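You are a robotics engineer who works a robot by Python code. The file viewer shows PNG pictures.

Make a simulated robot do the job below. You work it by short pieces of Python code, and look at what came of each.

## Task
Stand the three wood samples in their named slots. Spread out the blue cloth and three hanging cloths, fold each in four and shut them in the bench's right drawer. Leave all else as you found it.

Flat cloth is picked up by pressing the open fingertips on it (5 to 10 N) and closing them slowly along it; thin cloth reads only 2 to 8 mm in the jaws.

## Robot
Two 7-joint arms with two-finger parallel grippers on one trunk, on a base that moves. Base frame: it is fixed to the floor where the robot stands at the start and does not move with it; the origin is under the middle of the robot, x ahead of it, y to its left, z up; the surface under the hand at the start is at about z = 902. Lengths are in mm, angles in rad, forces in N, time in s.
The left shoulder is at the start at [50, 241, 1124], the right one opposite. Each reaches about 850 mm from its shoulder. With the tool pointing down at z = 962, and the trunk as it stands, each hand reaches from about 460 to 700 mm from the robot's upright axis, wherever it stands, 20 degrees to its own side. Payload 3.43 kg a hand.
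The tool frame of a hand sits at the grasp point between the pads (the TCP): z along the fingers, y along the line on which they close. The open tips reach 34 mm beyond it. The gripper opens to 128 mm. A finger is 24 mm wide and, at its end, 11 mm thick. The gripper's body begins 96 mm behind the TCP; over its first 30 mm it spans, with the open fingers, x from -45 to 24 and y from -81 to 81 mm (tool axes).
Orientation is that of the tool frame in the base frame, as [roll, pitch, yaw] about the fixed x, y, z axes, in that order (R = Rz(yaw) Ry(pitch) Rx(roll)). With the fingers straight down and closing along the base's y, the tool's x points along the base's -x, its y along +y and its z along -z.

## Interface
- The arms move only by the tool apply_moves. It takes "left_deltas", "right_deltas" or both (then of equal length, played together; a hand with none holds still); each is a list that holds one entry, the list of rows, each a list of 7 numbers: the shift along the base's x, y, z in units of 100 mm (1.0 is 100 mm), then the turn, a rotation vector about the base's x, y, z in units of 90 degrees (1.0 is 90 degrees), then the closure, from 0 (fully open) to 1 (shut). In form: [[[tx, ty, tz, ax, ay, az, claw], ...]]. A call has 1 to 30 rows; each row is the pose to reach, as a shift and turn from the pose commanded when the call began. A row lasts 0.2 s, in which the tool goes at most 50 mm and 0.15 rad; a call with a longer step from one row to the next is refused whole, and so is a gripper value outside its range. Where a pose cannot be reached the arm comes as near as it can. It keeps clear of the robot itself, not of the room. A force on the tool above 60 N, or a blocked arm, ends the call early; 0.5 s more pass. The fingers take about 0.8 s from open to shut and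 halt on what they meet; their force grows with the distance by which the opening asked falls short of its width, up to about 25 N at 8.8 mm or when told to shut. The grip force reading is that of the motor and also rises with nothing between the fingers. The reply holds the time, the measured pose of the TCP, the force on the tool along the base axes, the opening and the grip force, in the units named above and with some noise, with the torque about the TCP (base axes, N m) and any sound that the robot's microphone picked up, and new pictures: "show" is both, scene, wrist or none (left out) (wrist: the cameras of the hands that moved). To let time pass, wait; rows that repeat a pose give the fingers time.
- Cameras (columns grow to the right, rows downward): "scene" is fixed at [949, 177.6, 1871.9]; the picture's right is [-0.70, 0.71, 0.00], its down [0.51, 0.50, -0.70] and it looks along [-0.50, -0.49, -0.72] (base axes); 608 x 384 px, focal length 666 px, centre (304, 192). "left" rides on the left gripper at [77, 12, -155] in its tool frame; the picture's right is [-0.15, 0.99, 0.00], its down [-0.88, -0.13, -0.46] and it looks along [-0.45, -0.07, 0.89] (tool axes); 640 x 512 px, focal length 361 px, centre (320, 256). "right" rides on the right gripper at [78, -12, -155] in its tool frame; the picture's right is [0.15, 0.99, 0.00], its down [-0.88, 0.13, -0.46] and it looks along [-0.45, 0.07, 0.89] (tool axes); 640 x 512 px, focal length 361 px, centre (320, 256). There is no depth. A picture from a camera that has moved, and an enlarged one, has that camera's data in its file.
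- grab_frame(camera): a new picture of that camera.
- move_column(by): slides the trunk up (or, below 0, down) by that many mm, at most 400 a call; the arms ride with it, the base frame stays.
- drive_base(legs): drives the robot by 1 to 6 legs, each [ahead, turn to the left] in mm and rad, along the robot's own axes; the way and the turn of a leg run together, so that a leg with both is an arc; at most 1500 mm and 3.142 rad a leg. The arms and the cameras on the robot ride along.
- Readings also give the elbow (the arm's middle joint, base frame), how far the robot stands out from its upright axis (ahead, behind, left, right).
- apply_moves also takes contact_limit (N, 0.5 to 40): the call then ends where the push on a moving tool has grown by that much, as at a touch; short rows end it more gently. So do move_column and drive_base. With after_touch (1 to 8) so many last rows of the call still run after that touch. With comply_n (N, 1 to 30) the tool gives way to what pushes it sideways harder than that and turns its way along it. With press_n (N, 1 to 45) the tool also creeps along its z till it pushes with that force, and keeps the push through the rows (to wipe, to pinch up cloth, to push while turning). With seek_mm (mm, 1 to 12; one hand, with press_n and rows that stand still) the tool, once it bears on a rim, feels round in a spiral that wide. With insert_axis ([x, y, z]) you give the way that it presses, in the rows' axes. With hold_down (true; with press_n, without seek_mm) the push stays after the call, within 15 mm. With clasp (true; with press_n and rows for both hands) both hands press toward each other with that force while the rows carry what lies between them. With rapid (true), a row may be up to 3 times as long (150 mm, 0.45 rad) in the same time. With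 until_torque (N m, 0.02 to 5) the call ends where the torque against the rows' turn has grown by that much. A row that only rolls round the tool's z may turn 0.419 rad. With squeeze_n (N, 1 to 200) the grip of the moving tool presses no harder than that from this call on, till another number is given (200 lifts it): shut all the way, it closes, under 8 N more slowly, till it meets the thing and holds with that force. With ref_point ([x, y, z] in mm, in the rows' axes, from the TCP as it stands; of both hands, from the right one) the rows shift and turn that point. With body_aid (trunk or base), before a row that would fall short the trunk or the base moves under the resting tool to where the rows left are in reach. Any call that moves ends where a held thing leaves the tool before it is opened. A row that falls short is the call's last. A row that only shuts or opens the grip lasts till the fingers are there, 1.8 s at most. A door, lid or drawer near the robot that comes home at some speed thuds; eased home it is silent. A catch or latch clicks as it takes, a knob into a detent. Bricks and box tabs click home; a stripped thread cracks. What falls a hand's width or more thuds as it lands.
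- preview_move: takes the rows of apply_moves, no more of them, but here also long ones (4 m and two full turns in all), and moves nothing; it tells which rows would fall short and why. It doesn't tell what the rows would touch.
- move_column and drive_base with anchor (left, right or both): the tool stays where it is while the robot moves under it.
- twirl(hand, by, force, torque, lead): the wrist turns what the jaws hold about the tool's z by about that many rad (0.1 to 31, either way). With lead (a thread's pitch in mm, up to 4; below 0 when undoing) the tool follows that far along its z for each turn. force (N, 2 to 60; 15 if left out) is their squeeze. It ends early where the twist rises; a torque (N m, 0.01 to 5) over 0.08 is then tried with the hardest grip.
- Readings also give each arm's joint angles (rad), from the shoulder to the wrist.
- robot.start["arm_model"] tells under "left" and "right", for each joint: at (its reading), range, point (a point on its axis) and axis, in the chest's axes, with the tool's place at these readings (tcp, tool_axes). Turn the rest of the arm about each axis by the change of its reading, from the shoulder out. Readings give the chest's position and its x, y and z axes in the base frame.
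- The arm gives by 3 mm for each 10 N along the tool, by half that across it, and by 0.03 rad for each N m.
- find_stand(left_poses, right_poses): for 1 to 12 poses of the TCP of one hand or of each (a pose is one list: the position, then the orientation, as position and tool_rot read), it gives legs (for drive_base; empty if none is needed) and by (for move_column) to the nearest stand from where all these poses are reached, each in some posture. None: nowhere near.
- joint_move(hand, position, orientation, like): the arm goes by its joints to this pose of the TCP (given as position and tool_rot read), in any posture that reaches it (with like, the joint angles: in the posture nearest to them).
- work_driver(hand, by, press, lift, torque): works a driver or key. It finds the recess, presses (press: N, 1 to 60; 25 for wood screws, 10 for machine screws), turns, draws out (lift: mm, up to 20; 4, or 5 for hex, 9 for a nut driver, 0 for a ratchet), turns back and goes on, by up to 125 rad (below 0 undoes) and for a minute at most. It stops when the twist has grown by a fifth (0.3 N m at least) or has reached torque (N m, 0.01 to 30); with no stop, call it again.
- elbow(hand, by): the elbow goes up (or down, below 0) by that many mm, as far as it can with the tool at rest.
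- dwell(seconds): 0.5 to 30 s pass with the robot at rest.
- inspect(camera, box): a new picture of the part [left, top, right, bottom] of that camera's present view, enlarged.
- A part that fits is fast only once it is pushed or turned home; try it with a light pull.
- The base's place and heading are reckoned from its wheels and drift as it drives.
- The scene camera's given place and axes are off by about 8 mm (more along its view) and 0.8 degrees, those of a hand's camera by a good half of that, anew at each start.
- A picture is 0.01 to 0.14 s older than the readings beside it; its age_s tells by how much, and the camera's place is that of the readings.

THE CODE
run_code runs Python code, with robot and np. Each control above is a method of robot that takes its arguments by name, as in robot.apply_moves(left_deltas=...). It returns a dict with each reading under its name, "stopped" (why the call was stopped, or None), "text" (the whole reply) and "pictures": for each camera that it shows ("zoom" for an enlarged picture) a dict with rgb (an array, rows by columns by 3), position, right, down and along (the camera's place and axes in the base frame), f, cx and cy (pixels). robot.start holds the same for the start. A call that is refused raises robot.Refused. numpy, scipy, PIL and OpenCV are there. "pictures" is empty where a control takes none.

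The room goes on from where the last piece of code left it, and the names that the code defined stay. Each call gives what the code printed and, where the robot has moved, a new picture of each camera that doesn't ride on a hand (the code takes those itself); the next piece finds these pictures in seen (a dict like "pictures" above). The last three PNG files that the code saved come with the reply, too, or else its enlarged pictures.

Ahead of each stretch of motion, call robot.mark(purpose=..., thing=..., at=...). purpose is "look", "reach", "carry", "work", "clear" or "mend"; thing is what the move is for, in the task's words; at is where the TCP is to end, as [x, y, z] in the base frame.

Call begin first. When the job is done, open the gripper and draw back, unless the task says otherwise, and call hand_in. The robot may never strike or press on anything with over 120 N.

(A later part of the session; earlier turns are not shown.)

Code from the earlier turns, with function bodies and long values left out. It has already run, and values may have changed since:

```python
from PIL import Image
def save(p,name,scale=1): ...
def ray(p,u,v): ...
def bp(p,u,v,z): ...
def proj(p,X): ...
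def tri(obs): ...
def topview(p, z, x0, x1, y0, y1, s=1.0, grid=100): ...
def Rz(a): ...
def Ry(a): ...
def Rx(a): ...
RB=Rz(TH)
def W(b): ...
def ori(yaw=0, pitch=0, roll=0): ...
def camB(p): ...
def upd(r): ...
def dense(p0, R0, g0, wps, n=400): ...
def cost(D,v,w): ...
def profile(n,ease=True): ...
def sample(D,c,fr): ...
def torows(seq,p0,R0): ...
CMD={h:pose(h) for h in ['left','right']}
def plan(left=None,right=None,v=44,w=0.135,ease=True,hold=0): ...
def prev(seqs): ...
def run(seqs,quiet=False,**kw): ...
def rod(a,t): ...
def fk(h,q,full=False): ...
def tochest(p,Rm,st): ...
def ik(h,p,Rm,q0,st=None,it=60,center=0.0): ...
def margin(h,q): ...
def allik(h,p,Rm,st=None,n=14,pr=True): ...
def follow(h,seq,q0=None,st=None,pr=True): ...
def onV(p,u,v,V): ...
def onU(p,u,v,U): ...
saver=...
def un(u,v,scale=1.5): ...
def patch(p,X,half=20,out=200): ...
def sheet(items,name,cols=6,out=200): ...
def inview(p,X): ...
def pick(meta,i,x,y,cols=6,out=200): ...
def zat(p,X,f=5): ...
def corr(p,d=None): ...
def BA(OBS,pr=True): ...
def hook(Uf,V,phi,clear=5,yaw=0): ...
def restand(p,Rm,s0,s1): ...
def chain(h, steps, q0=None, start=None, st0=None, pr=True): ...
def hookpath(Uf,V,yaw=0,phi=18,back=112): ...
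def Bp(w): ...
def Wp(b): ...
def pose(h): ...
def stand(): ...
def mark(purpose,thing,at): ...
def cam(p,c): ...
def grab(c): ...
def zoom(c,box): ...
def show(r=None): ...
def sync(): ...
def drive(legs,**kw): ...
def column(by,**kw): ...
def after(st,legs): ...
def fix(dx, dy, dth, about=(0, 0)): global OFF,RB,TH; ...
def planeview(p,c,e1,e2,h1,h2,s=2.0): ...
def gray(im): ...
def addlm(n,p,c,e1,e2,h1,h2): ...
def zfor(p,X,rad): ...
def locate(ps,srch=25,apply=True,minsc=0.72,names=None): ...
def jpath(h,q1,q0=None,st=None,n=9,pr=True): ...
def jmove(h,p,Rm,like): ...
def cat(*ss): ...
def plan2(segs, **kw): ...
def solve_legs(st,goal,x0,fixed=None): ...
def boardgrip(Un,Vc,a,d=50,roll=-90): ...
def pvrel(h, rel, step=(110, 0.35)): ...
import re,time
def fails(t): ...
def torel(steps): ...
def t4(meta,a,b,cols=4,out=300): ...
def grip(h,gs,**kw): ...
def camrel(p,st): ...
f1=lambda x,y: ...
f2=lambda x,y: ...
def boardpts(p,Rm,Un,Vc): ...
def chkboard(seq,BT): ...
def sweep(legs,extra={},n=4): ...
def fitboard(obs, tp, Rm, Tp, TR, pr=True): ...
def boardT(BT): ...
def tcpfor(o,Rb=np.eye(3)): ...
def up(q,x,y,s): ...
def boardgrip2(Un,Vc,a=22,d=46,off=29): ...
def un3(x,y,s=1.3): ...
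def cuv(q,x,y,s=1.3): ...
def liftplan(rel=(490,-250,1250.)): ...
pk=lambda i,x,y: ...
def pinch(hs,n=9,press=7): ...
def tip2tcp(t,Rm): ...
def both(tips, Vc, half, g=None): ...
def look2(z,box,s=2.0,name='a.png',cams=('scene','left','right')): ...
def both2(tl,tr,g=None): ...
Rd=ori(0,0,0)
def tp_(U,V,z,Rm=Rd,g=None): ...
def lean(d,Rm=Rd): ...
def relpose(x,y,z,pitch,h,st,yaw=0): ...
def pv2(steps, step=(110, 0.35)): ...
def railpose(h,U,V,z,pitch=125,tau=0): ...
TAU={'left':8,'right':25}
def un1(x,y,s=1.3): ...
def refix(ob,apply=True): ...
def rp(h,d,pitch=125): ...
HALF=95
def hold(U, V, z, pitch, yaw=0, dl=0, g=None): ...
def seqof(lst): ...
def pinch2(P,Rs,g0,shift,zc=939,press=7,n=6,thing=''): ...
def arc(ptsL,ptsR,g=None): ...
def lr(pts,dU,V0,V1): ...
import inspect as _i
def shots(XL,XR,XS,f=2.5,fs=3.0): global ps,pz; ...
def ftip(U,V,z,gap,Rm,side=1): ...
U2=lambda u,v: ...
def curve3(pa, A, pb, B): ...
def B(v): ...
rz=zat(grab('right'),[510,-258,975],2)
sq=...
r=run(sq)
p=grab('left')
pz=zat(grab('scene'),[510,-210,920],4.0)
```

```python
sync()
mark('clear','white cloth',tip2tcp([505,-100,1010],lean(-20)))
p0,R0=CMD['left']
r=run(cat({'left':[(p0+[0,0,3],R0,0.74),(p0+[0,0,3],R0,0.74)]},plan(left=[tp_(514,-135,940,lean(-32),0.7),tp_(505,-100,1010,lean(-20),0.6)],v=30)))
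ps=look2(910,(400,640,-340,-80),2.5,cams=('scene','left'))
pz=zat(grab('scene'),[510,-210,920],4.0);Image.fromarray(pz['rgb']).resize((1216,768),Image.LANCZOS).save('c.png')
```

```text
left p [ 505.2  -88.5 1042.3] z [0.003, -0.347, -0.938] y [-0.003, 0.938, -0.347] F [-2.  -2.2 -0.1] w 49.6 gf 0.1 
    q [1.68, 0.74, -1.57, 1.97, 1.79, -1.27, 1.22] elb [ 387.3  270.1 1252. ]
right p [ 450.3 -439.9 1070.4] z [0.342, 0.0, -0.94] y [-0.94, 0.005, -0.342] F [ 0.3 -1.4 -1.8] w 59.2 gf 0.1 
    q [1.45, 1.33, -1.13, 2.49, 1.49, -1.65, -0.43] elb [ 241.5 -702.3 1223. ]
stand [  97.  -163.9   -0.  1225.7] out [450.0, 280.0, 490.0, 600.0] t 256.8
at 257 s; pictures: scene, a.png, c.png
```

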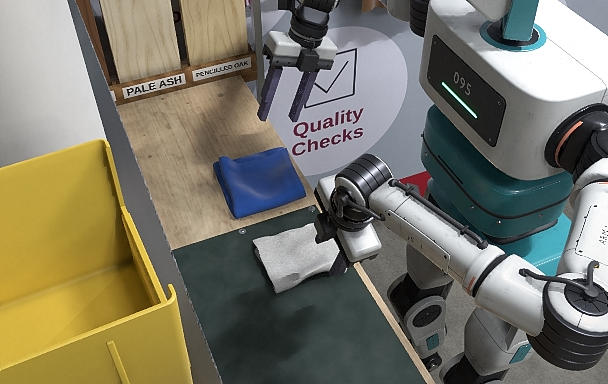

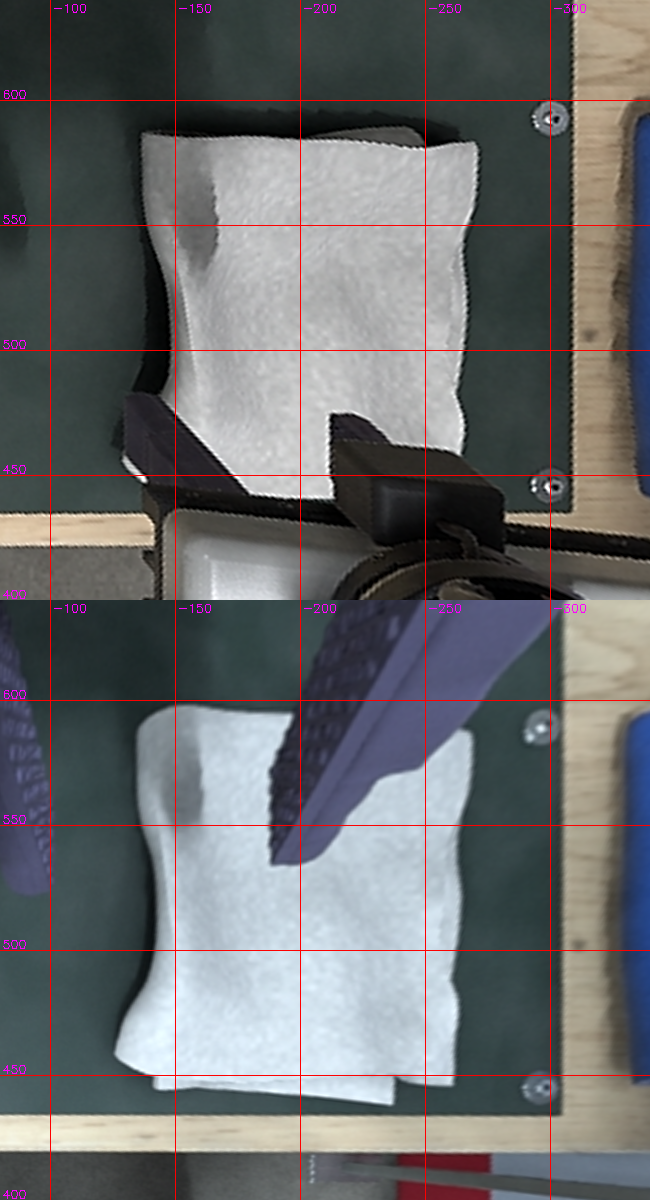

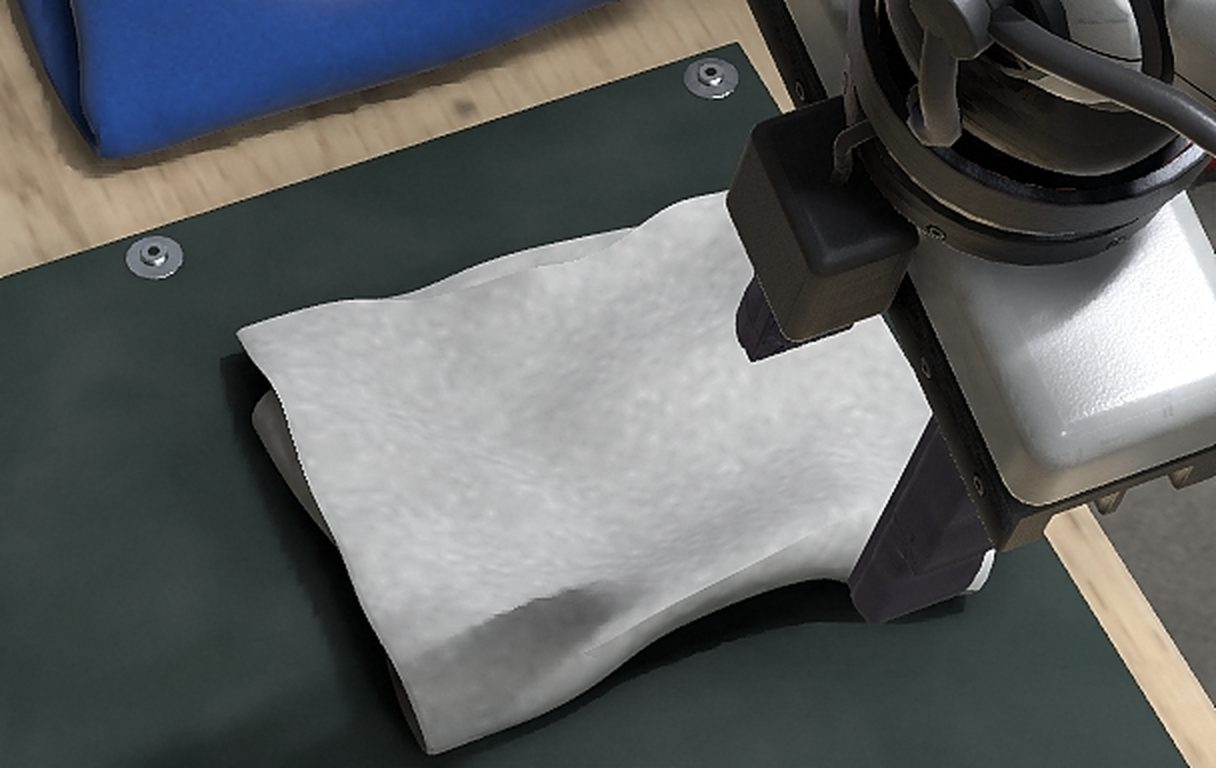

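```python
print(TAU,HALF)
st=stand()
Lp=relpose(500,120,1105,85,'left',st,-6);Rp=relpose(500,-120,1105,85,'right',st,6)
sync()
sq=plan(left=[([540,-60,1085],ori(0,40,50),0.55),(*Lp,0.53)],right=[(*Rp,0.53)],v=44,w=0.14)
print(len(sq['left']),prev(sq)['text'][:300])
```

```text
{'left': 8, 'right': 25} 95
18 rows: right hand would fall short: row 2, 3, 4, 5, 6, 7, 8, 9, 10, 11, 12, 13, 14, 15, 16, 17, 18 (row 2: joint 4 at its end (1 is at the shoulder); short by 5.0 mm and 0.035 rad; another posture of the arm reaches the last pose; with body_aid the robot looks for a place from which the rows are in reach)
18 right hand would fall short: row 2, 3, 4, 5, 6, 7, 8, 9, 10, 11, 12, 13, 14, 15, 16, 17, 18 (row 2: joint 4 at its end (1 is at the shoulder); short by 5.0 mm and 0.035 rad; another posture of the arm reaches the last pose; with body_aid the robot looks for a place from which the rows are in reach)
at 257 s; pictures: scene
```

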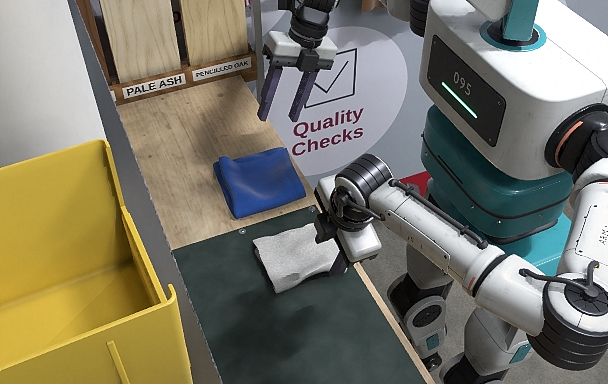

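```python
import contextlib,io
def pv(sq):
    with contextlib.redirect_stdout(io.StringIO()):
        n=len(next(iter(sq.values())));k=int(np.ceil(n/30))
        t=prev({h:s[::-1][::k][::-1] for h,s in sq.items()})['text']
    return n,([f"{m.group(1)} {m.group(2)} | {m.group(3)}" for m in re.finditer(r'(left|right) hand would fall short: row ([\d, ]+) \((.*?);',t)] or t[:30])
for x,z in [(520,1090),(540,1090),(560,1090)]:
    Lp=relpose(x,115,z,85,'left',st,-6);Rp=relpose(x,-115,z,85,'right',st,6)
    sq=plan(left=[([550,-60,1075],ori(0,40,50),0.55),(*Lp,0.53)],right=[([540,-370,1065],ori(3,45,-90),0.53),(*Rp,0.53)],v=44,w=0.14)
    print(x,z,pv(sq))
```

```text
520 1090 (18, 'every row is in reach')
540 1090 (18, 'every row is in reach')
560 1090 (18, 'every row is in reach')
at 257 s; pictures: scene
```

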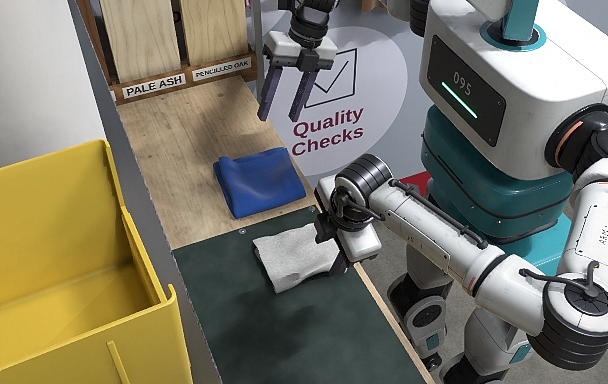

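```python
Lp=relpose(520,115,1090,85,'left',st,-6);Rp=relpose(520,-115,1090,85,'right',st,6)
sq=plan(left=[([550,-60,1075],ori(0,40,50),0.55),(*Lp,0.53)],right=[([540,-370,1065],ori(3,45,-90),0.53),(*Rp,0.53)],v=44,w=0.14)
mark('reach','brown hanging cloth',Rp[0])
r=run(sq)
p=grab('scene')
for X in [(-525,-390,0),(-800,-400,0),(-300,100,0),(-525,-390,1150),(-444,-840,1121),(-444,-840,0)]: print(X,proj(p,X).round())
Image.fromarray(topview(p,0,-1300,400,-1000,400,0.6,200)).save('a.png')
saver(grab('left'),'b.png',1,1.3)
```

```text
left p [ 616.8  -49.9 1089.5] z [0.991, -0.102, -0.085] y [0.084, -0.012, 0.996] F [-4.3  0.1  1.1] w 58.8 gf 0.0 
    q [1.85, 0.5, -2.34, 2.31, -0.12, -1.62, 0.63] elb [ 418.1  212.5 1290. ]
right p [ 616.7 -279.  1090.1] z [0.99, 0.105, -0.089] y [-0.088, -0.011, -0.996] F [ 0.6 -4.8 -2.8] w 59.2 gf 0.0 
    q [1.13, 0.76, -1.59, 2.32, -0.36, -1.46, 0.0] elb [ 364.9 -604.2 1124. ]
stand [  97.  -163.9   -0.  1226.5] out [560.0, 280.0, 450.0, 500.0] t 260.9
(-525, -390, 0) [559. 289.]
(-800, -400, 0) [620. 262.]
(-300, 100, 0) [605. 442.]
(-525, -390, 1150) [694. -22.]
(-444, -840, 1121) [535. -80.]
(-444, -840, 0) [466. 209.]
at 261 s; pictures: scene, a.png, b.png
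```

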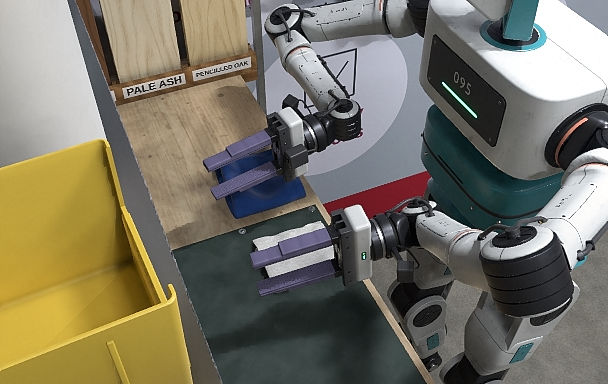

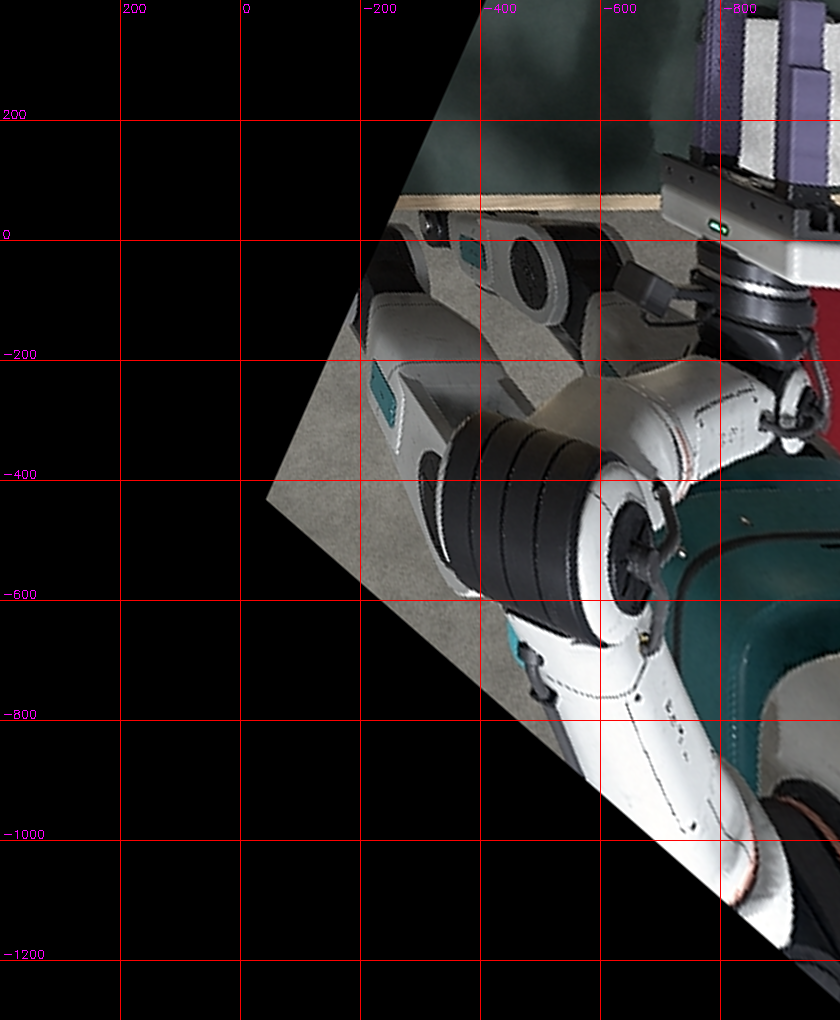

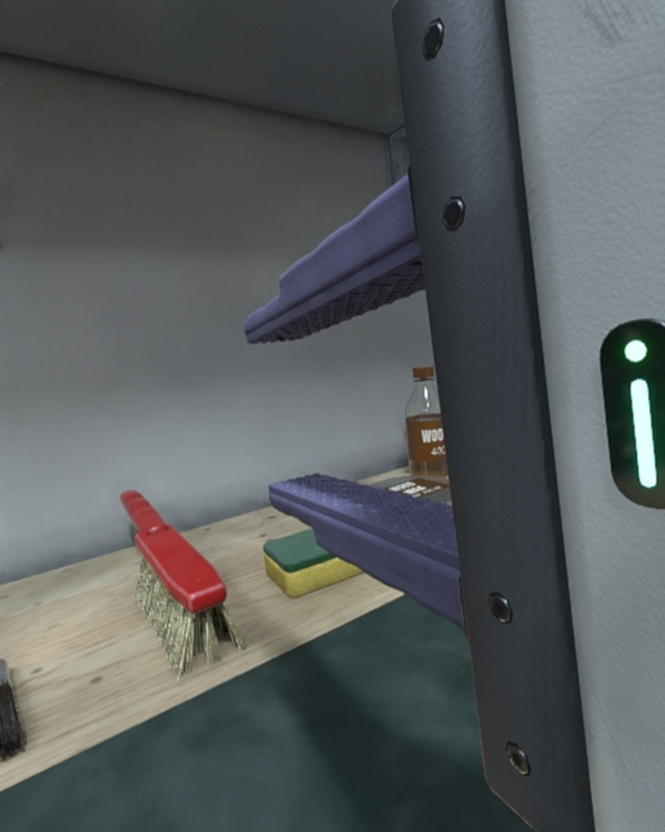

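```python
legs=[(-165,0),(36,-90)]
e=after(stand(),legs);print(e)
mark('reach','brown hanging cloth',restand(CMD['right'][0],np.eye(3),stand(),e)[0])
r=drive(legs)
pl,pr=grab('left'),grab('right')
saver(pl,'a.png',1,1.4);saver(pr,'b.png',3,1.4)
```

```text
(np.float64(-45.116363594149604), np.float64(-186.689015564776), np.float64(-90.04404573423649), 1226.5)
left p [  71.6 -707.8 1089.8] z [-0.102, -0.991, -0.084] y [-0.013, -0.083, 0.996] F [-0.4  2.9  0. ] w 58.8 gf 0.0 
    q [1.85, 0.5, -2.34, 2.31, -0.12, -1.62, 0.63] elb [ 334.4 -509.8 1289. ]
right p [-157.6 -707.3 1090.2] z [0.095, -0.991, -0.089] y [-0.01, 0.088, -0.996] F [-4.2 -0.8 -1.5] w 59.2 gf 0.1 
    q [1.13, 0.75, -1.58, 2.31, -0.36, -1.48, 0.0] elb [-480.1 -456.8 1123. ]
stand [ -42.3 -193.   -89.8 1226.5] out [560.0, 280.0, 450.0, 500.0] t 266.1
at 266 s; pictures: scene, a.png, b.png
```

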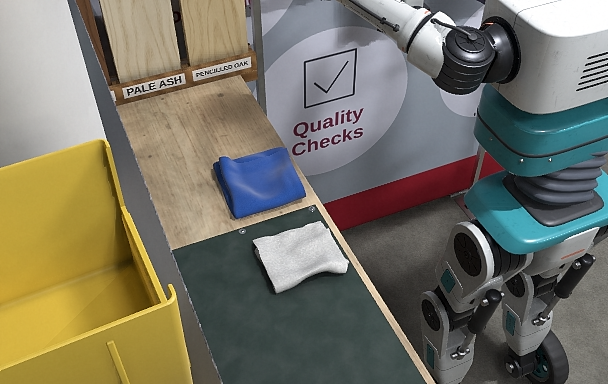

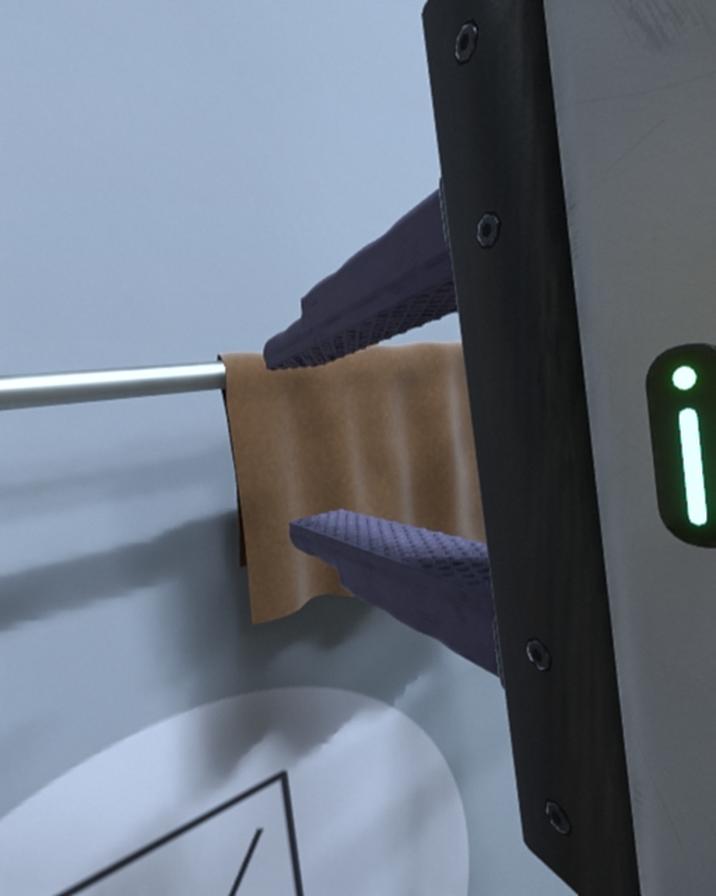

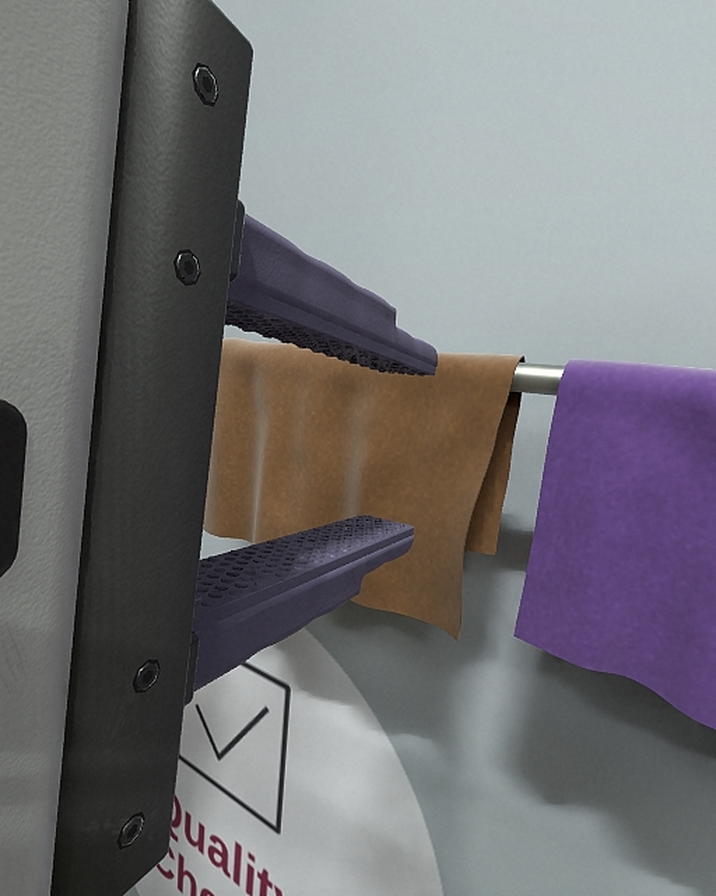

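```python
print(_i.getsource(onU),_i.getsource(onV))
a1=lambda x,y:un1(x,y,1.4);a3=lambda x,y:un3(x,y,1.4)
print('rod L',onV(pl,*a1(100,385),-840),onV(pl,*a1(215,375),-840),'rod R',onV(pr,*a3(535,379),-840))
print('L top',onV(pl,*a1(225,375),-831),'R top',onV(pr,*a3(513,379),-831))
for V in (-820,-830,-840): print(V,'L corner',onV(pl,*a1(252,624),V),'R corner',onV(pr,*a3(458,640),V),'purple',onV(pr,*a3(514,636),V))
for V in (-850,-860): print(V,'back L',onV(pl,*a1(241,566),V),'back R',onV(pr,*a3(495,554),V))
print('purple top',onV(pr,*a3(561,379),-831))
print(pl['position'],pr['position'])
lz=zat(pl,[50,-832,1040],2.5);rz=zat(pr,[-140,-832,1040],2.5)
Image.fromarray(np.hstack([np.rot90(lz['rgb'],1),np.rot90(rz['rgb'],3)])).resize((1536,960),Image.LANCZOS).save('a.png')
```

```text
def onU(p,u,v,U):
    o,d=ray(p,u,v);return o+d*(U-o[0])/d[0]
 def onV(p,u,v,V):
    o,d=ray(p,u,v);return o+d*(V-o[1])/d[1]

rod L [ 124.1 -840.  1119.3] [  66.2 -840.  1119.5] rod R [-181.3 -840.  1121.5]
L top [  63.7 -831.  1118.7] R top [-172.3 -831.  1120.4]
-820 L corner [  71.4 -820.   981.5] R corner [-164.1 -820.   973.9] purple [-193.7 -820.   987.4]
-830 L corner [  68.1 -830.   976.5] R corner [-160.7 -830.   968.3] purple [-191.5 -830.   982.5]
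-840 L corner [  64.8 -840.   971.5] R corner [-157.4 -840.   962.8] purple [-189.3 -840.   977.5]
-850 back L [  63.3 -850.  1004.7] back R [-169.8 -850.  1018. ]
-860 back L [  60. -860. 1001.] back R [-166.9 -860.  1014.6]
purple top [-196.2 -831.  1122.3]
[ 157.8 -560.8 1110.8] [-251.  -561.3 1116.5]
at 266 s; pictures: a.png
```

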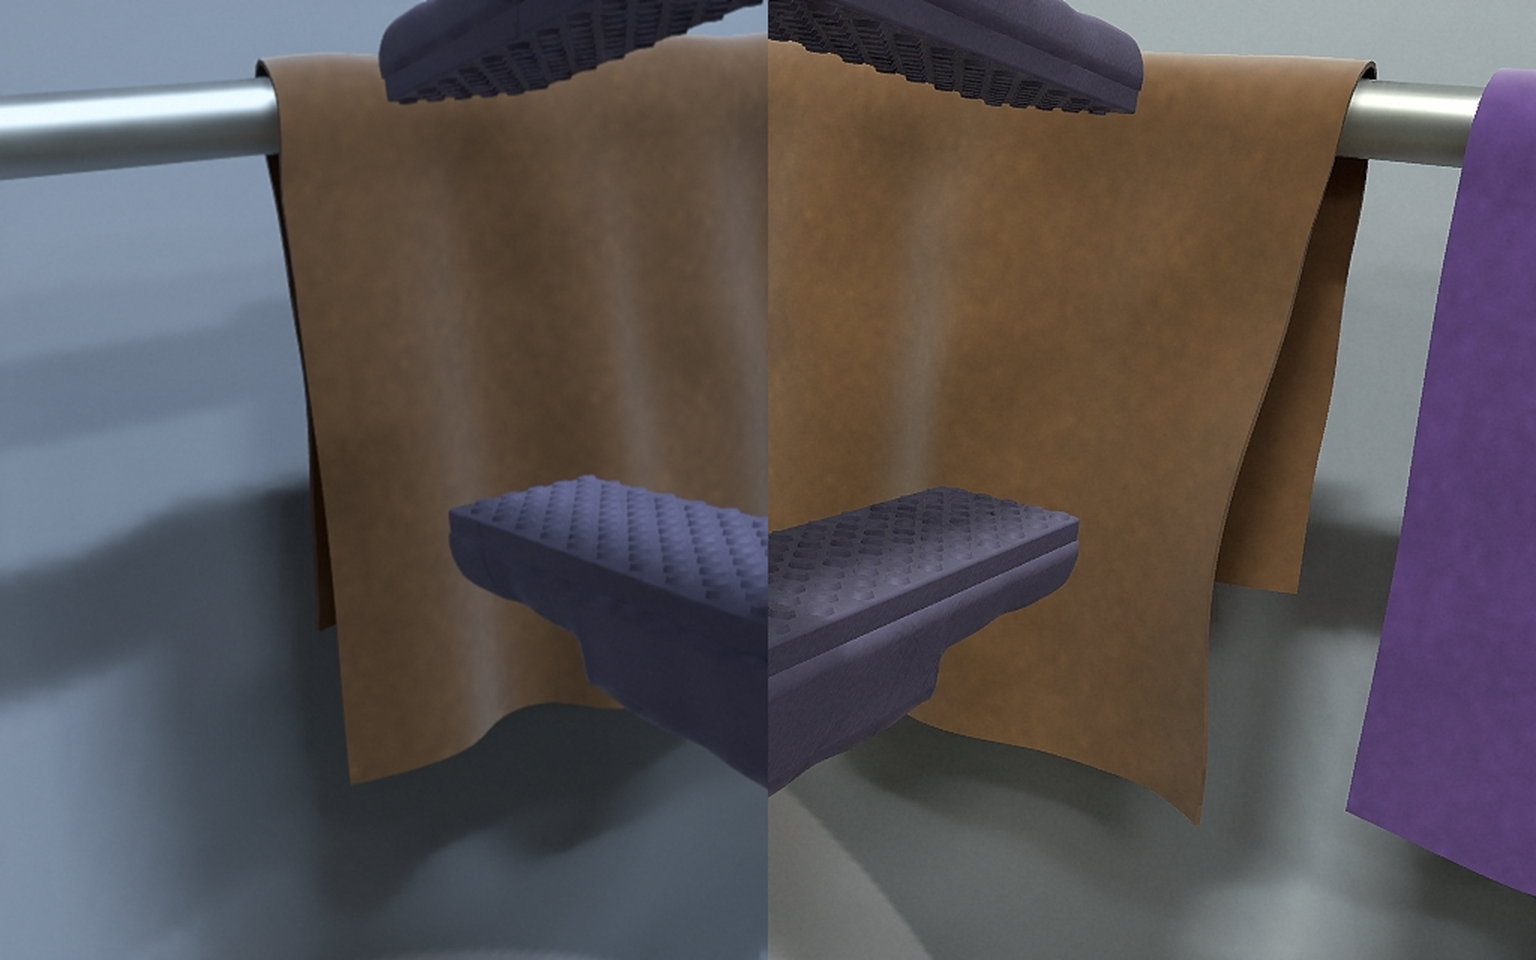

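```python
TAU={'left':-6,'right':6}
def railplan(T,g=0.53):
    o={}
    for h in T:
        t=np.array(T[h],float)
        o[h]=[(*railpose(h,*(t+d),ph,TAU[h]),g) for d,ph in [([0,85,14],108),([0,55,-17],125),([0,2,-17],125),([0,0,0],125)]]
    return o
T={'left':(46,-835,1004),'right':(-148,-833,1004)}
wp=railplan(T);sync()
sqA=plan2([({h:wp[h][:2] for h in wp},dict(v=40)),({h:wp[h][2:] for h in wp},dict(v=22))])
print(pv(sqA))
HALF=101;Uc=-51
def liftoff(Uc,st):
    e=np.array(st[:2])+np.array([0,-345])
    return [hold(Uc,-775,1030,115,-90,g=1.0),hold(Uc,-735,1120,95,-90,g=1.0),hold(Uc,-735,1270,80,-90,g=1.0),hold(Uc,-742,1378,75,-90,g=1.0),hold((Uc+e[0])/2,-670,1335,60,-90,g=1.0),hold(e[0],e[1]-45,1240,38,-90,g=1.0),hold(e[0],e[1],1184,26,-90,g=1.0)]
print(pv2([{h:wp[h][i][:2] for h in wp} for i in range(4)]+[{h:x[h][:2] for h in x} for x in liftoff(Uc,stand())],step=(130,0.4)))
```

```text
(12, 'every row is in reach')
([2, 3, 4, 5, 6, 7, 9, 10, 11, 12, 13], 'every row is in reach')
at 266 s; pictures: scene
```

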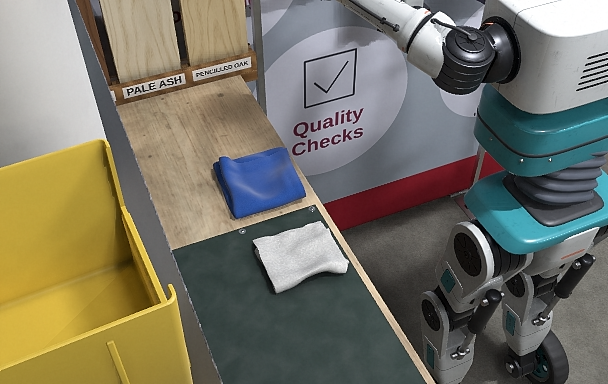

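```python
mark('reach','brown hanging cloth',wp['right'][3][0])
r=run(plan(**{h:wp[h][:2] for h in wp},v=40))
pl2,pr2=grab('left'),grab('right')
lz=zat(pl2,[50,-825,1000],2);rz=zat(pr2,[-150,-825,1000],2)
Image.fromarray(np.hstack([np.rot90(lz['rgb'],1),np.rot90(rz['rgb'],3)])).resize((1536,960),Image.LANCZOS).save('a.png')
```

```text
left p [  48.7 -752.4  967.8] z [-0.106, -0.815, 0.569] y [0.002, 0.572, 0.82] F [ 0.4  2.8 -3.3] w 58.8 gf 0.1 
    q [1.02, 0.26, -2.16, 1.22, -1.1, -1.77, 0.8] elb [ 262.  -490.4 1057. ]
right p [-151.4 -750.   967.5] z [0.104, -0.814, 0.571] y [0.001, -0.574, -0.819] F [-6.5 -0.5 -3. ] w 59.2 gf 0.0 
    q [0.83, 0.38, -1.83, 1.24, -1.39, -1.59, 0.74] elb [-382.4 -453.1 1024. ]
stand [ -42.3 -193.   -89.8 1226.8] out [620.0, 280.0, 380.0, 410.0] t 268.0
at 268 s; pictures: scene, a.png
```

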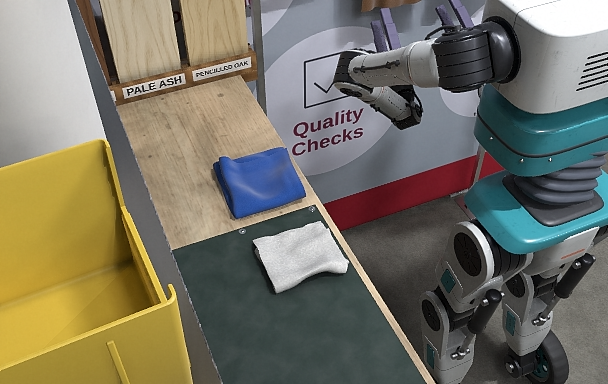

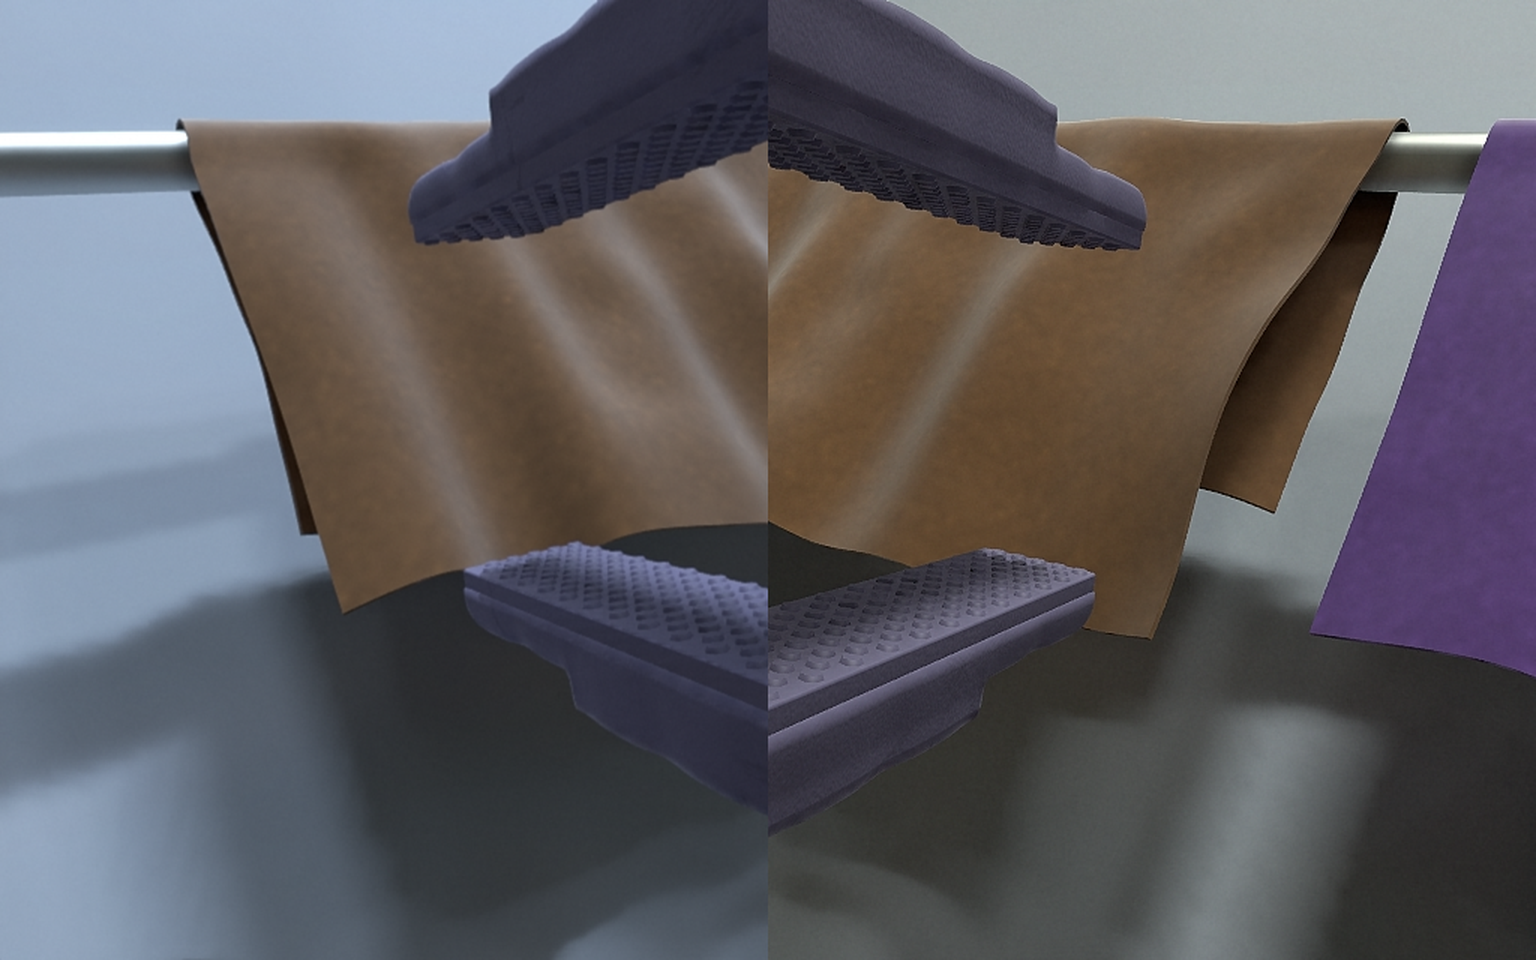

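```python
print('L',tri([(pl,*a1(252,624)),(lz,*un1(343,613,1.5))]))
print('Lback',tri([(pl,*a1(241,566)),(lz,*un1(301,533,1.5))]))
print('R',tri([(pr,*a3(458,640)),(rz,*un3(1155-768,638,1.5))]))
print('Rback',tri([(pr,*a3(495,554)),(rz,*un3(1275-768,512,1.5))]))
print('purple',tri([(pr,*a3(514,636)),(rz,*un3(1311-768,633,1.5))]))
for u,v in [(400,583),(460,570),(600,543),(660,527)]: print(bp(lz,*un1(u,v,1.5),977))
for u,v in [(1090,630),(910,567),(830,546)]: print(bp(rz,*un3(u-768,v,1.5),977))
```

```text
L (array([  66.7, -832.7,  975.1]), [array([0.1, 0.6]), array([-0.6, -1.5])])
Lback (array([  63.1, -850.6, 1004.5]), [array([-0., -0.]), array([0., 0.])])
R (array([-161. , -831.9,  967.5]), [array([ 0.1, -1.1]), array([-0.9,  2.6])])
Rback (array([-168.3, -857.1, 1015.7]), [array([ 0.1, -0.6]), array([-0.4,  1.4])])
purple (array([-190.5, -836.6,  979.3]), [array([ 0.1, -0.5]), array([-0.4,  1.3])])
[  53.8 -829.1  977. ]
[  39.5 -830.1  977. ]
[   0.8 -834.7  977. ]
[ -17.  -834.2  977. ]
[-131.2 -866.2  977. ]
[ -78.8 -857.3  977. ]
[ -49.2 -858.5  977. ]
at 268 s; pictures: none, as the robot has not moved
```

```python
T={'left':(47,-836,1002),'right':(-142,-836,996)}
wp=railplan(T)
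mark('reach','brown hanging cloth',wp['right'][3][0])
sq=plan(**{h:wp[h][2:] for h in wp},v=22)
for h in sq: sq[h]+=[(sq[h][-1][0],sq[h][-1][1],1.0)]*2
r=run(sq)
pl2,pr2=grab('left'),grab('right')
lz=zat(pl2,[50,-825,1020],2);rz=zat(pr2,[-150,-825,1020],2)
Image.fromarray(np.hstack([np.rot90(lz['rgb'],1),np.rot90(rz['rgb'],3)])).save('a.png')
```

```text
left p [  50.4 -808.8  982.4] z [-0.107, -0.816, 0.568] y [-0.0, 0.572, 0.821] F [ 1.3  3.  -1. ] w 2.0 gf 25.8 
    q [1.02, 0.23, -2.06, 1.04, -1.11, -1.61, 0.88] elb [ 251.4 -493.6 1059. ]
right p [-145.8 -808.2  976.4] z [0.102, -0.816, 0.568] y [0.0, -0.571, -0.821] F [-6.  -1.9 -2.3] w 2.0 gf 24.6 
    q [0.88, 0.29, -1.78, 1.03, -1.36, -1.48, 0.86] elb [-352.3 -469.  1030. ]
stand [ -42.4 -193.1  -89.8 1227.1] out [660.0, 280.0, 370.0, 380.0] t 270.6
at 271 s; pictures: scene, a.png
```

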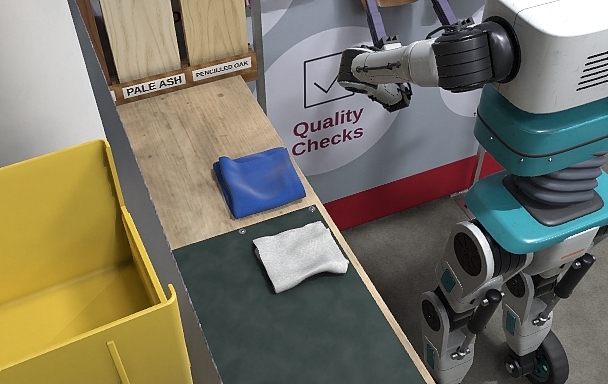

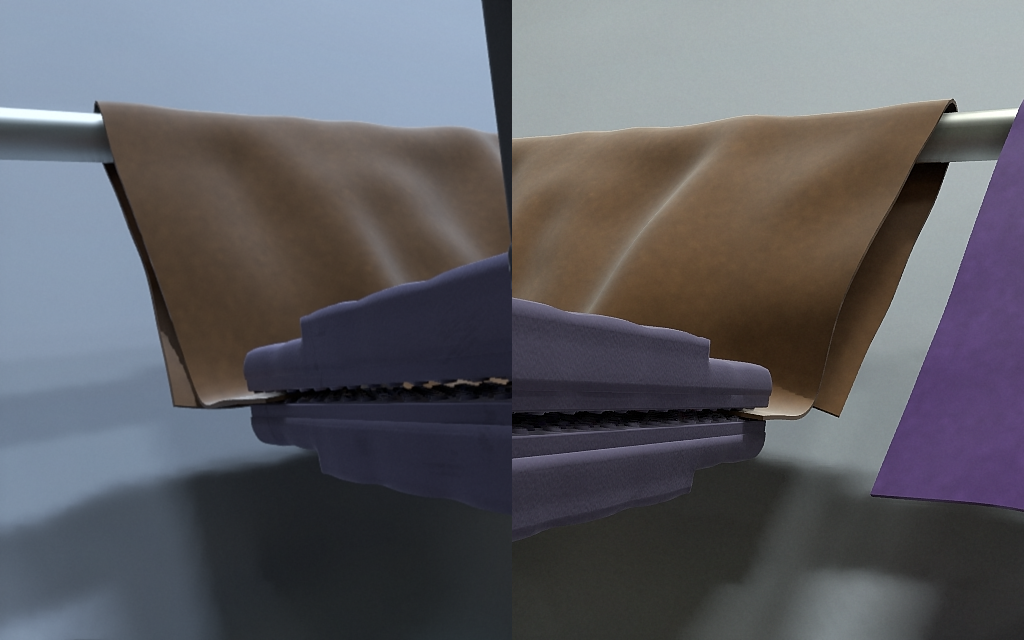

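```python
HALF=98;Uc=-47
sync();lo=liftoff(Uc,stand())
sq=plan(**seqof(lo),v=42)
print(pv(sq))
mark('carry','brown hanging cloth',lo[-1]['right'][0])
r=run(sq)
pl2,pr2=grab('left'),grab('right')
Image.fromarray(np.hstack([np.rot90(pl2['rgb'],1),np.rot90(pr2['rgb'],3)])).save('a.png')
```

```text
(19, 'every row is in reach')
left p [  59.  -522.7 1214.6] z [-0.102, -0.44, -0.892] y [0.002, -0.897, 0.443] F [-2.2  2.2  0.2] w 2.0 gf 24.9 
    q [2.06, 0.65, -1.22, 2.28, 1.83, -1.73, 0.09] elb [ 372.4 -462.2 1354. ]
right p [-143.3 -524.  1215. ] z [0.107, -0.443, -0.89] y [-0.001, 0.895, -0.446] F [-1.5  0.2 -2. ] w 2.0 gf 25.1 
    q [2.08, 0.66, -1.24, 2.28, 1.83, -1.7, 0.08] elb [-459.7 -459.3 1358. ]
stand [ -42.4 -193.1  -89.8 1227. ] out [360.0, 280.0, 480.0, 480.0] t 275.9
at 276 s; pictures: scene, a.png
```

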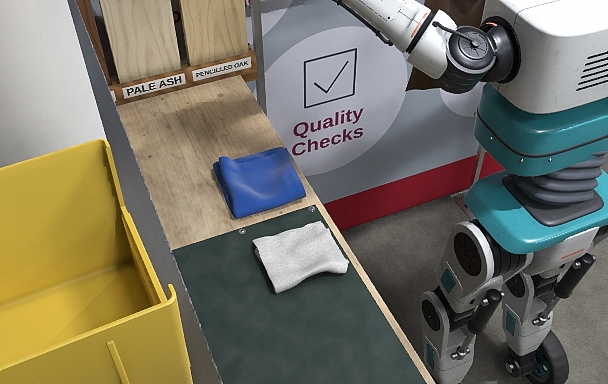

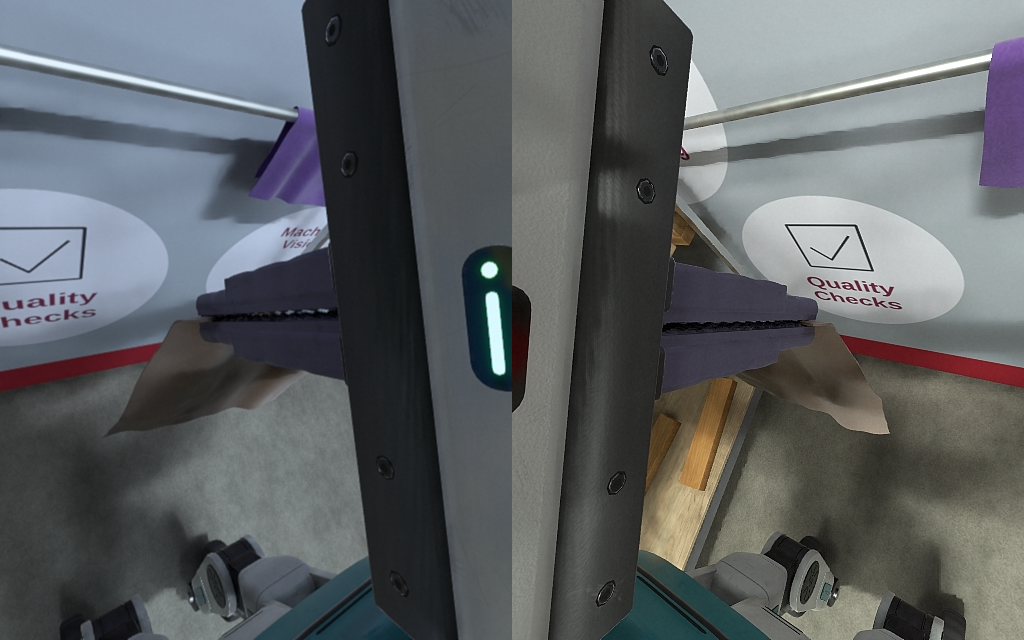

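```python
legs=solve_legs(stand(),(95,12,0),[(-230,30),(170,60)]);print(legs)
sweep(legs,n=3)
```

```text
[[-351.1, 19.1], [256.8, 70.7]]
[-49.0, -76.0, -83.0] {'rT': [-114.0, -416.0], 'rE': [-434.0, -387.0], 'lT': [88.0, -393.0], 'lE': [393.0, -298.0]}
[-69.0, 39.0, -77.0] {'rT': [-95.0, -305.0], 'rE': [-417.0, -313.0], 'lT': [103.0, -261.0], 'lE': [395.0, -132.0]}
[-101.0, 151.0, -71.0] {'rT': [-89.0, -194.0], 'rE': [-409.0, -237.0], 'lT': [103.0, -127.0], 'lE': [379.0, 33.0]}
[-58.0, 79.0, -47.0] {'rT': [92.0, -233.0], 'rE': [-184.0, -400.0], 'lT': [241.0, -95.0], 'lE': [430.0, 162.0]}
[12.0, 29.0, -24.0] {'rT': [273.0, -197.0], 'rE': [87.0, -460.0], 'lT': [355.0, -11.0], 'lE': [425.0, 301.0]}
[95.0, 12.0, -0.0] {'rT': [425.0, -91.0], 'rE': [360.0, -406.0], 'lT': [425.0, 112.0], 'lE': [365.0, 426.0]}
at 276 s; pictures: none, as the robot has not moved
```

```python
legs=solve_legs(stand(),(95,12,0),[(-245,0),(60,90),(100,0)]);print(legs)
e=after(stand(),legs)
mark('carry','brown hanging cloth',restand(CMD['right'][0],np.eye(3),stand(),e)[0])
r=drive(legs)
pl2,pr2=grab('left'),grab('right')
Image.fromarray(np.hstack([np.rot90(pl2['rgb'],1),np.rot90(pr2['rgb'],3)])).save('a.png')
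locate([pl2,pr2],apply=False)
```

```text
[[-243.6, -0.0], [60.6, 89.8], [99.5, 0.0]]
left p [ 427.1  123.3 1214.4] z [0.44, -0.098, -0.893] y [0.898, 0.01, 0.441] F [-1.2 -1.2  0.9] w 2.0 gf 25.0 
    q [2.06, 0.66, -1.22, 2.28, 1.83, -1.73, 0.09] elb [ 364.   435.5 1354. ]
right p [ 429.8  -79.2 1214.9] z [0.437, 0.112, -0.892] y [-0.898, -0.007, -0.441] F [-0.2  0.6 -1. ] w 2.0 gf 25.2 
    q [2.08, 0.66, -1.24, 2.27, 1.83, -1.71, 0.08] elb [ 368.4 -395.9 1358. ]
stand [  92.3   17.1    0.7 1227. ] out [360.0, 280.0, 480.0, 480.0] t 283.1
drift [-11.48, -4.44, 0.01] [('scrBL', 'r', 0.98, [0.1, -0.0])]
at 284 s; pictures: scene, a.png
```

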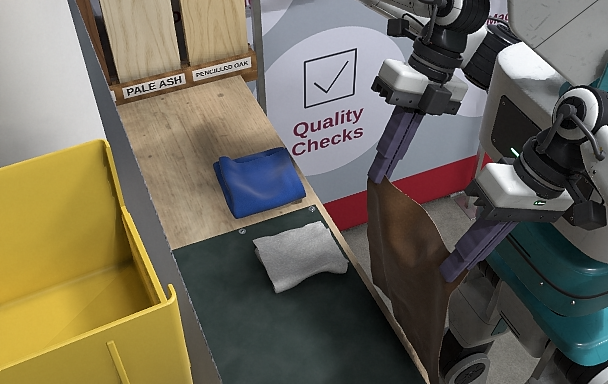

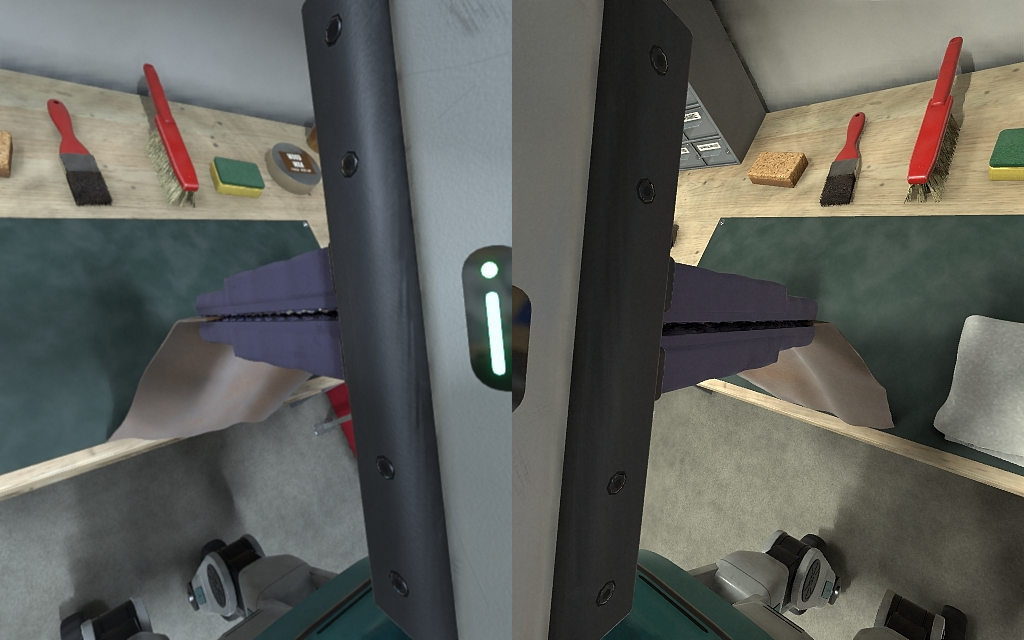

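```python
a=topview(pl2,904,380,800,-350,400,1.3,50);b=topview(pr2,904,380,800,-350,400,1.3,50)
Image.fromarray(np.vstack([a,b])).save('a.png')
pz=zat(grab('scene'),[440,-40,930],2.5);Image.fromarray(pz['rgb']).resize((1216,768),Image.LANCZOS).save('c.png')
```

```text
at 287 s; pictures: a.png, c.png
```

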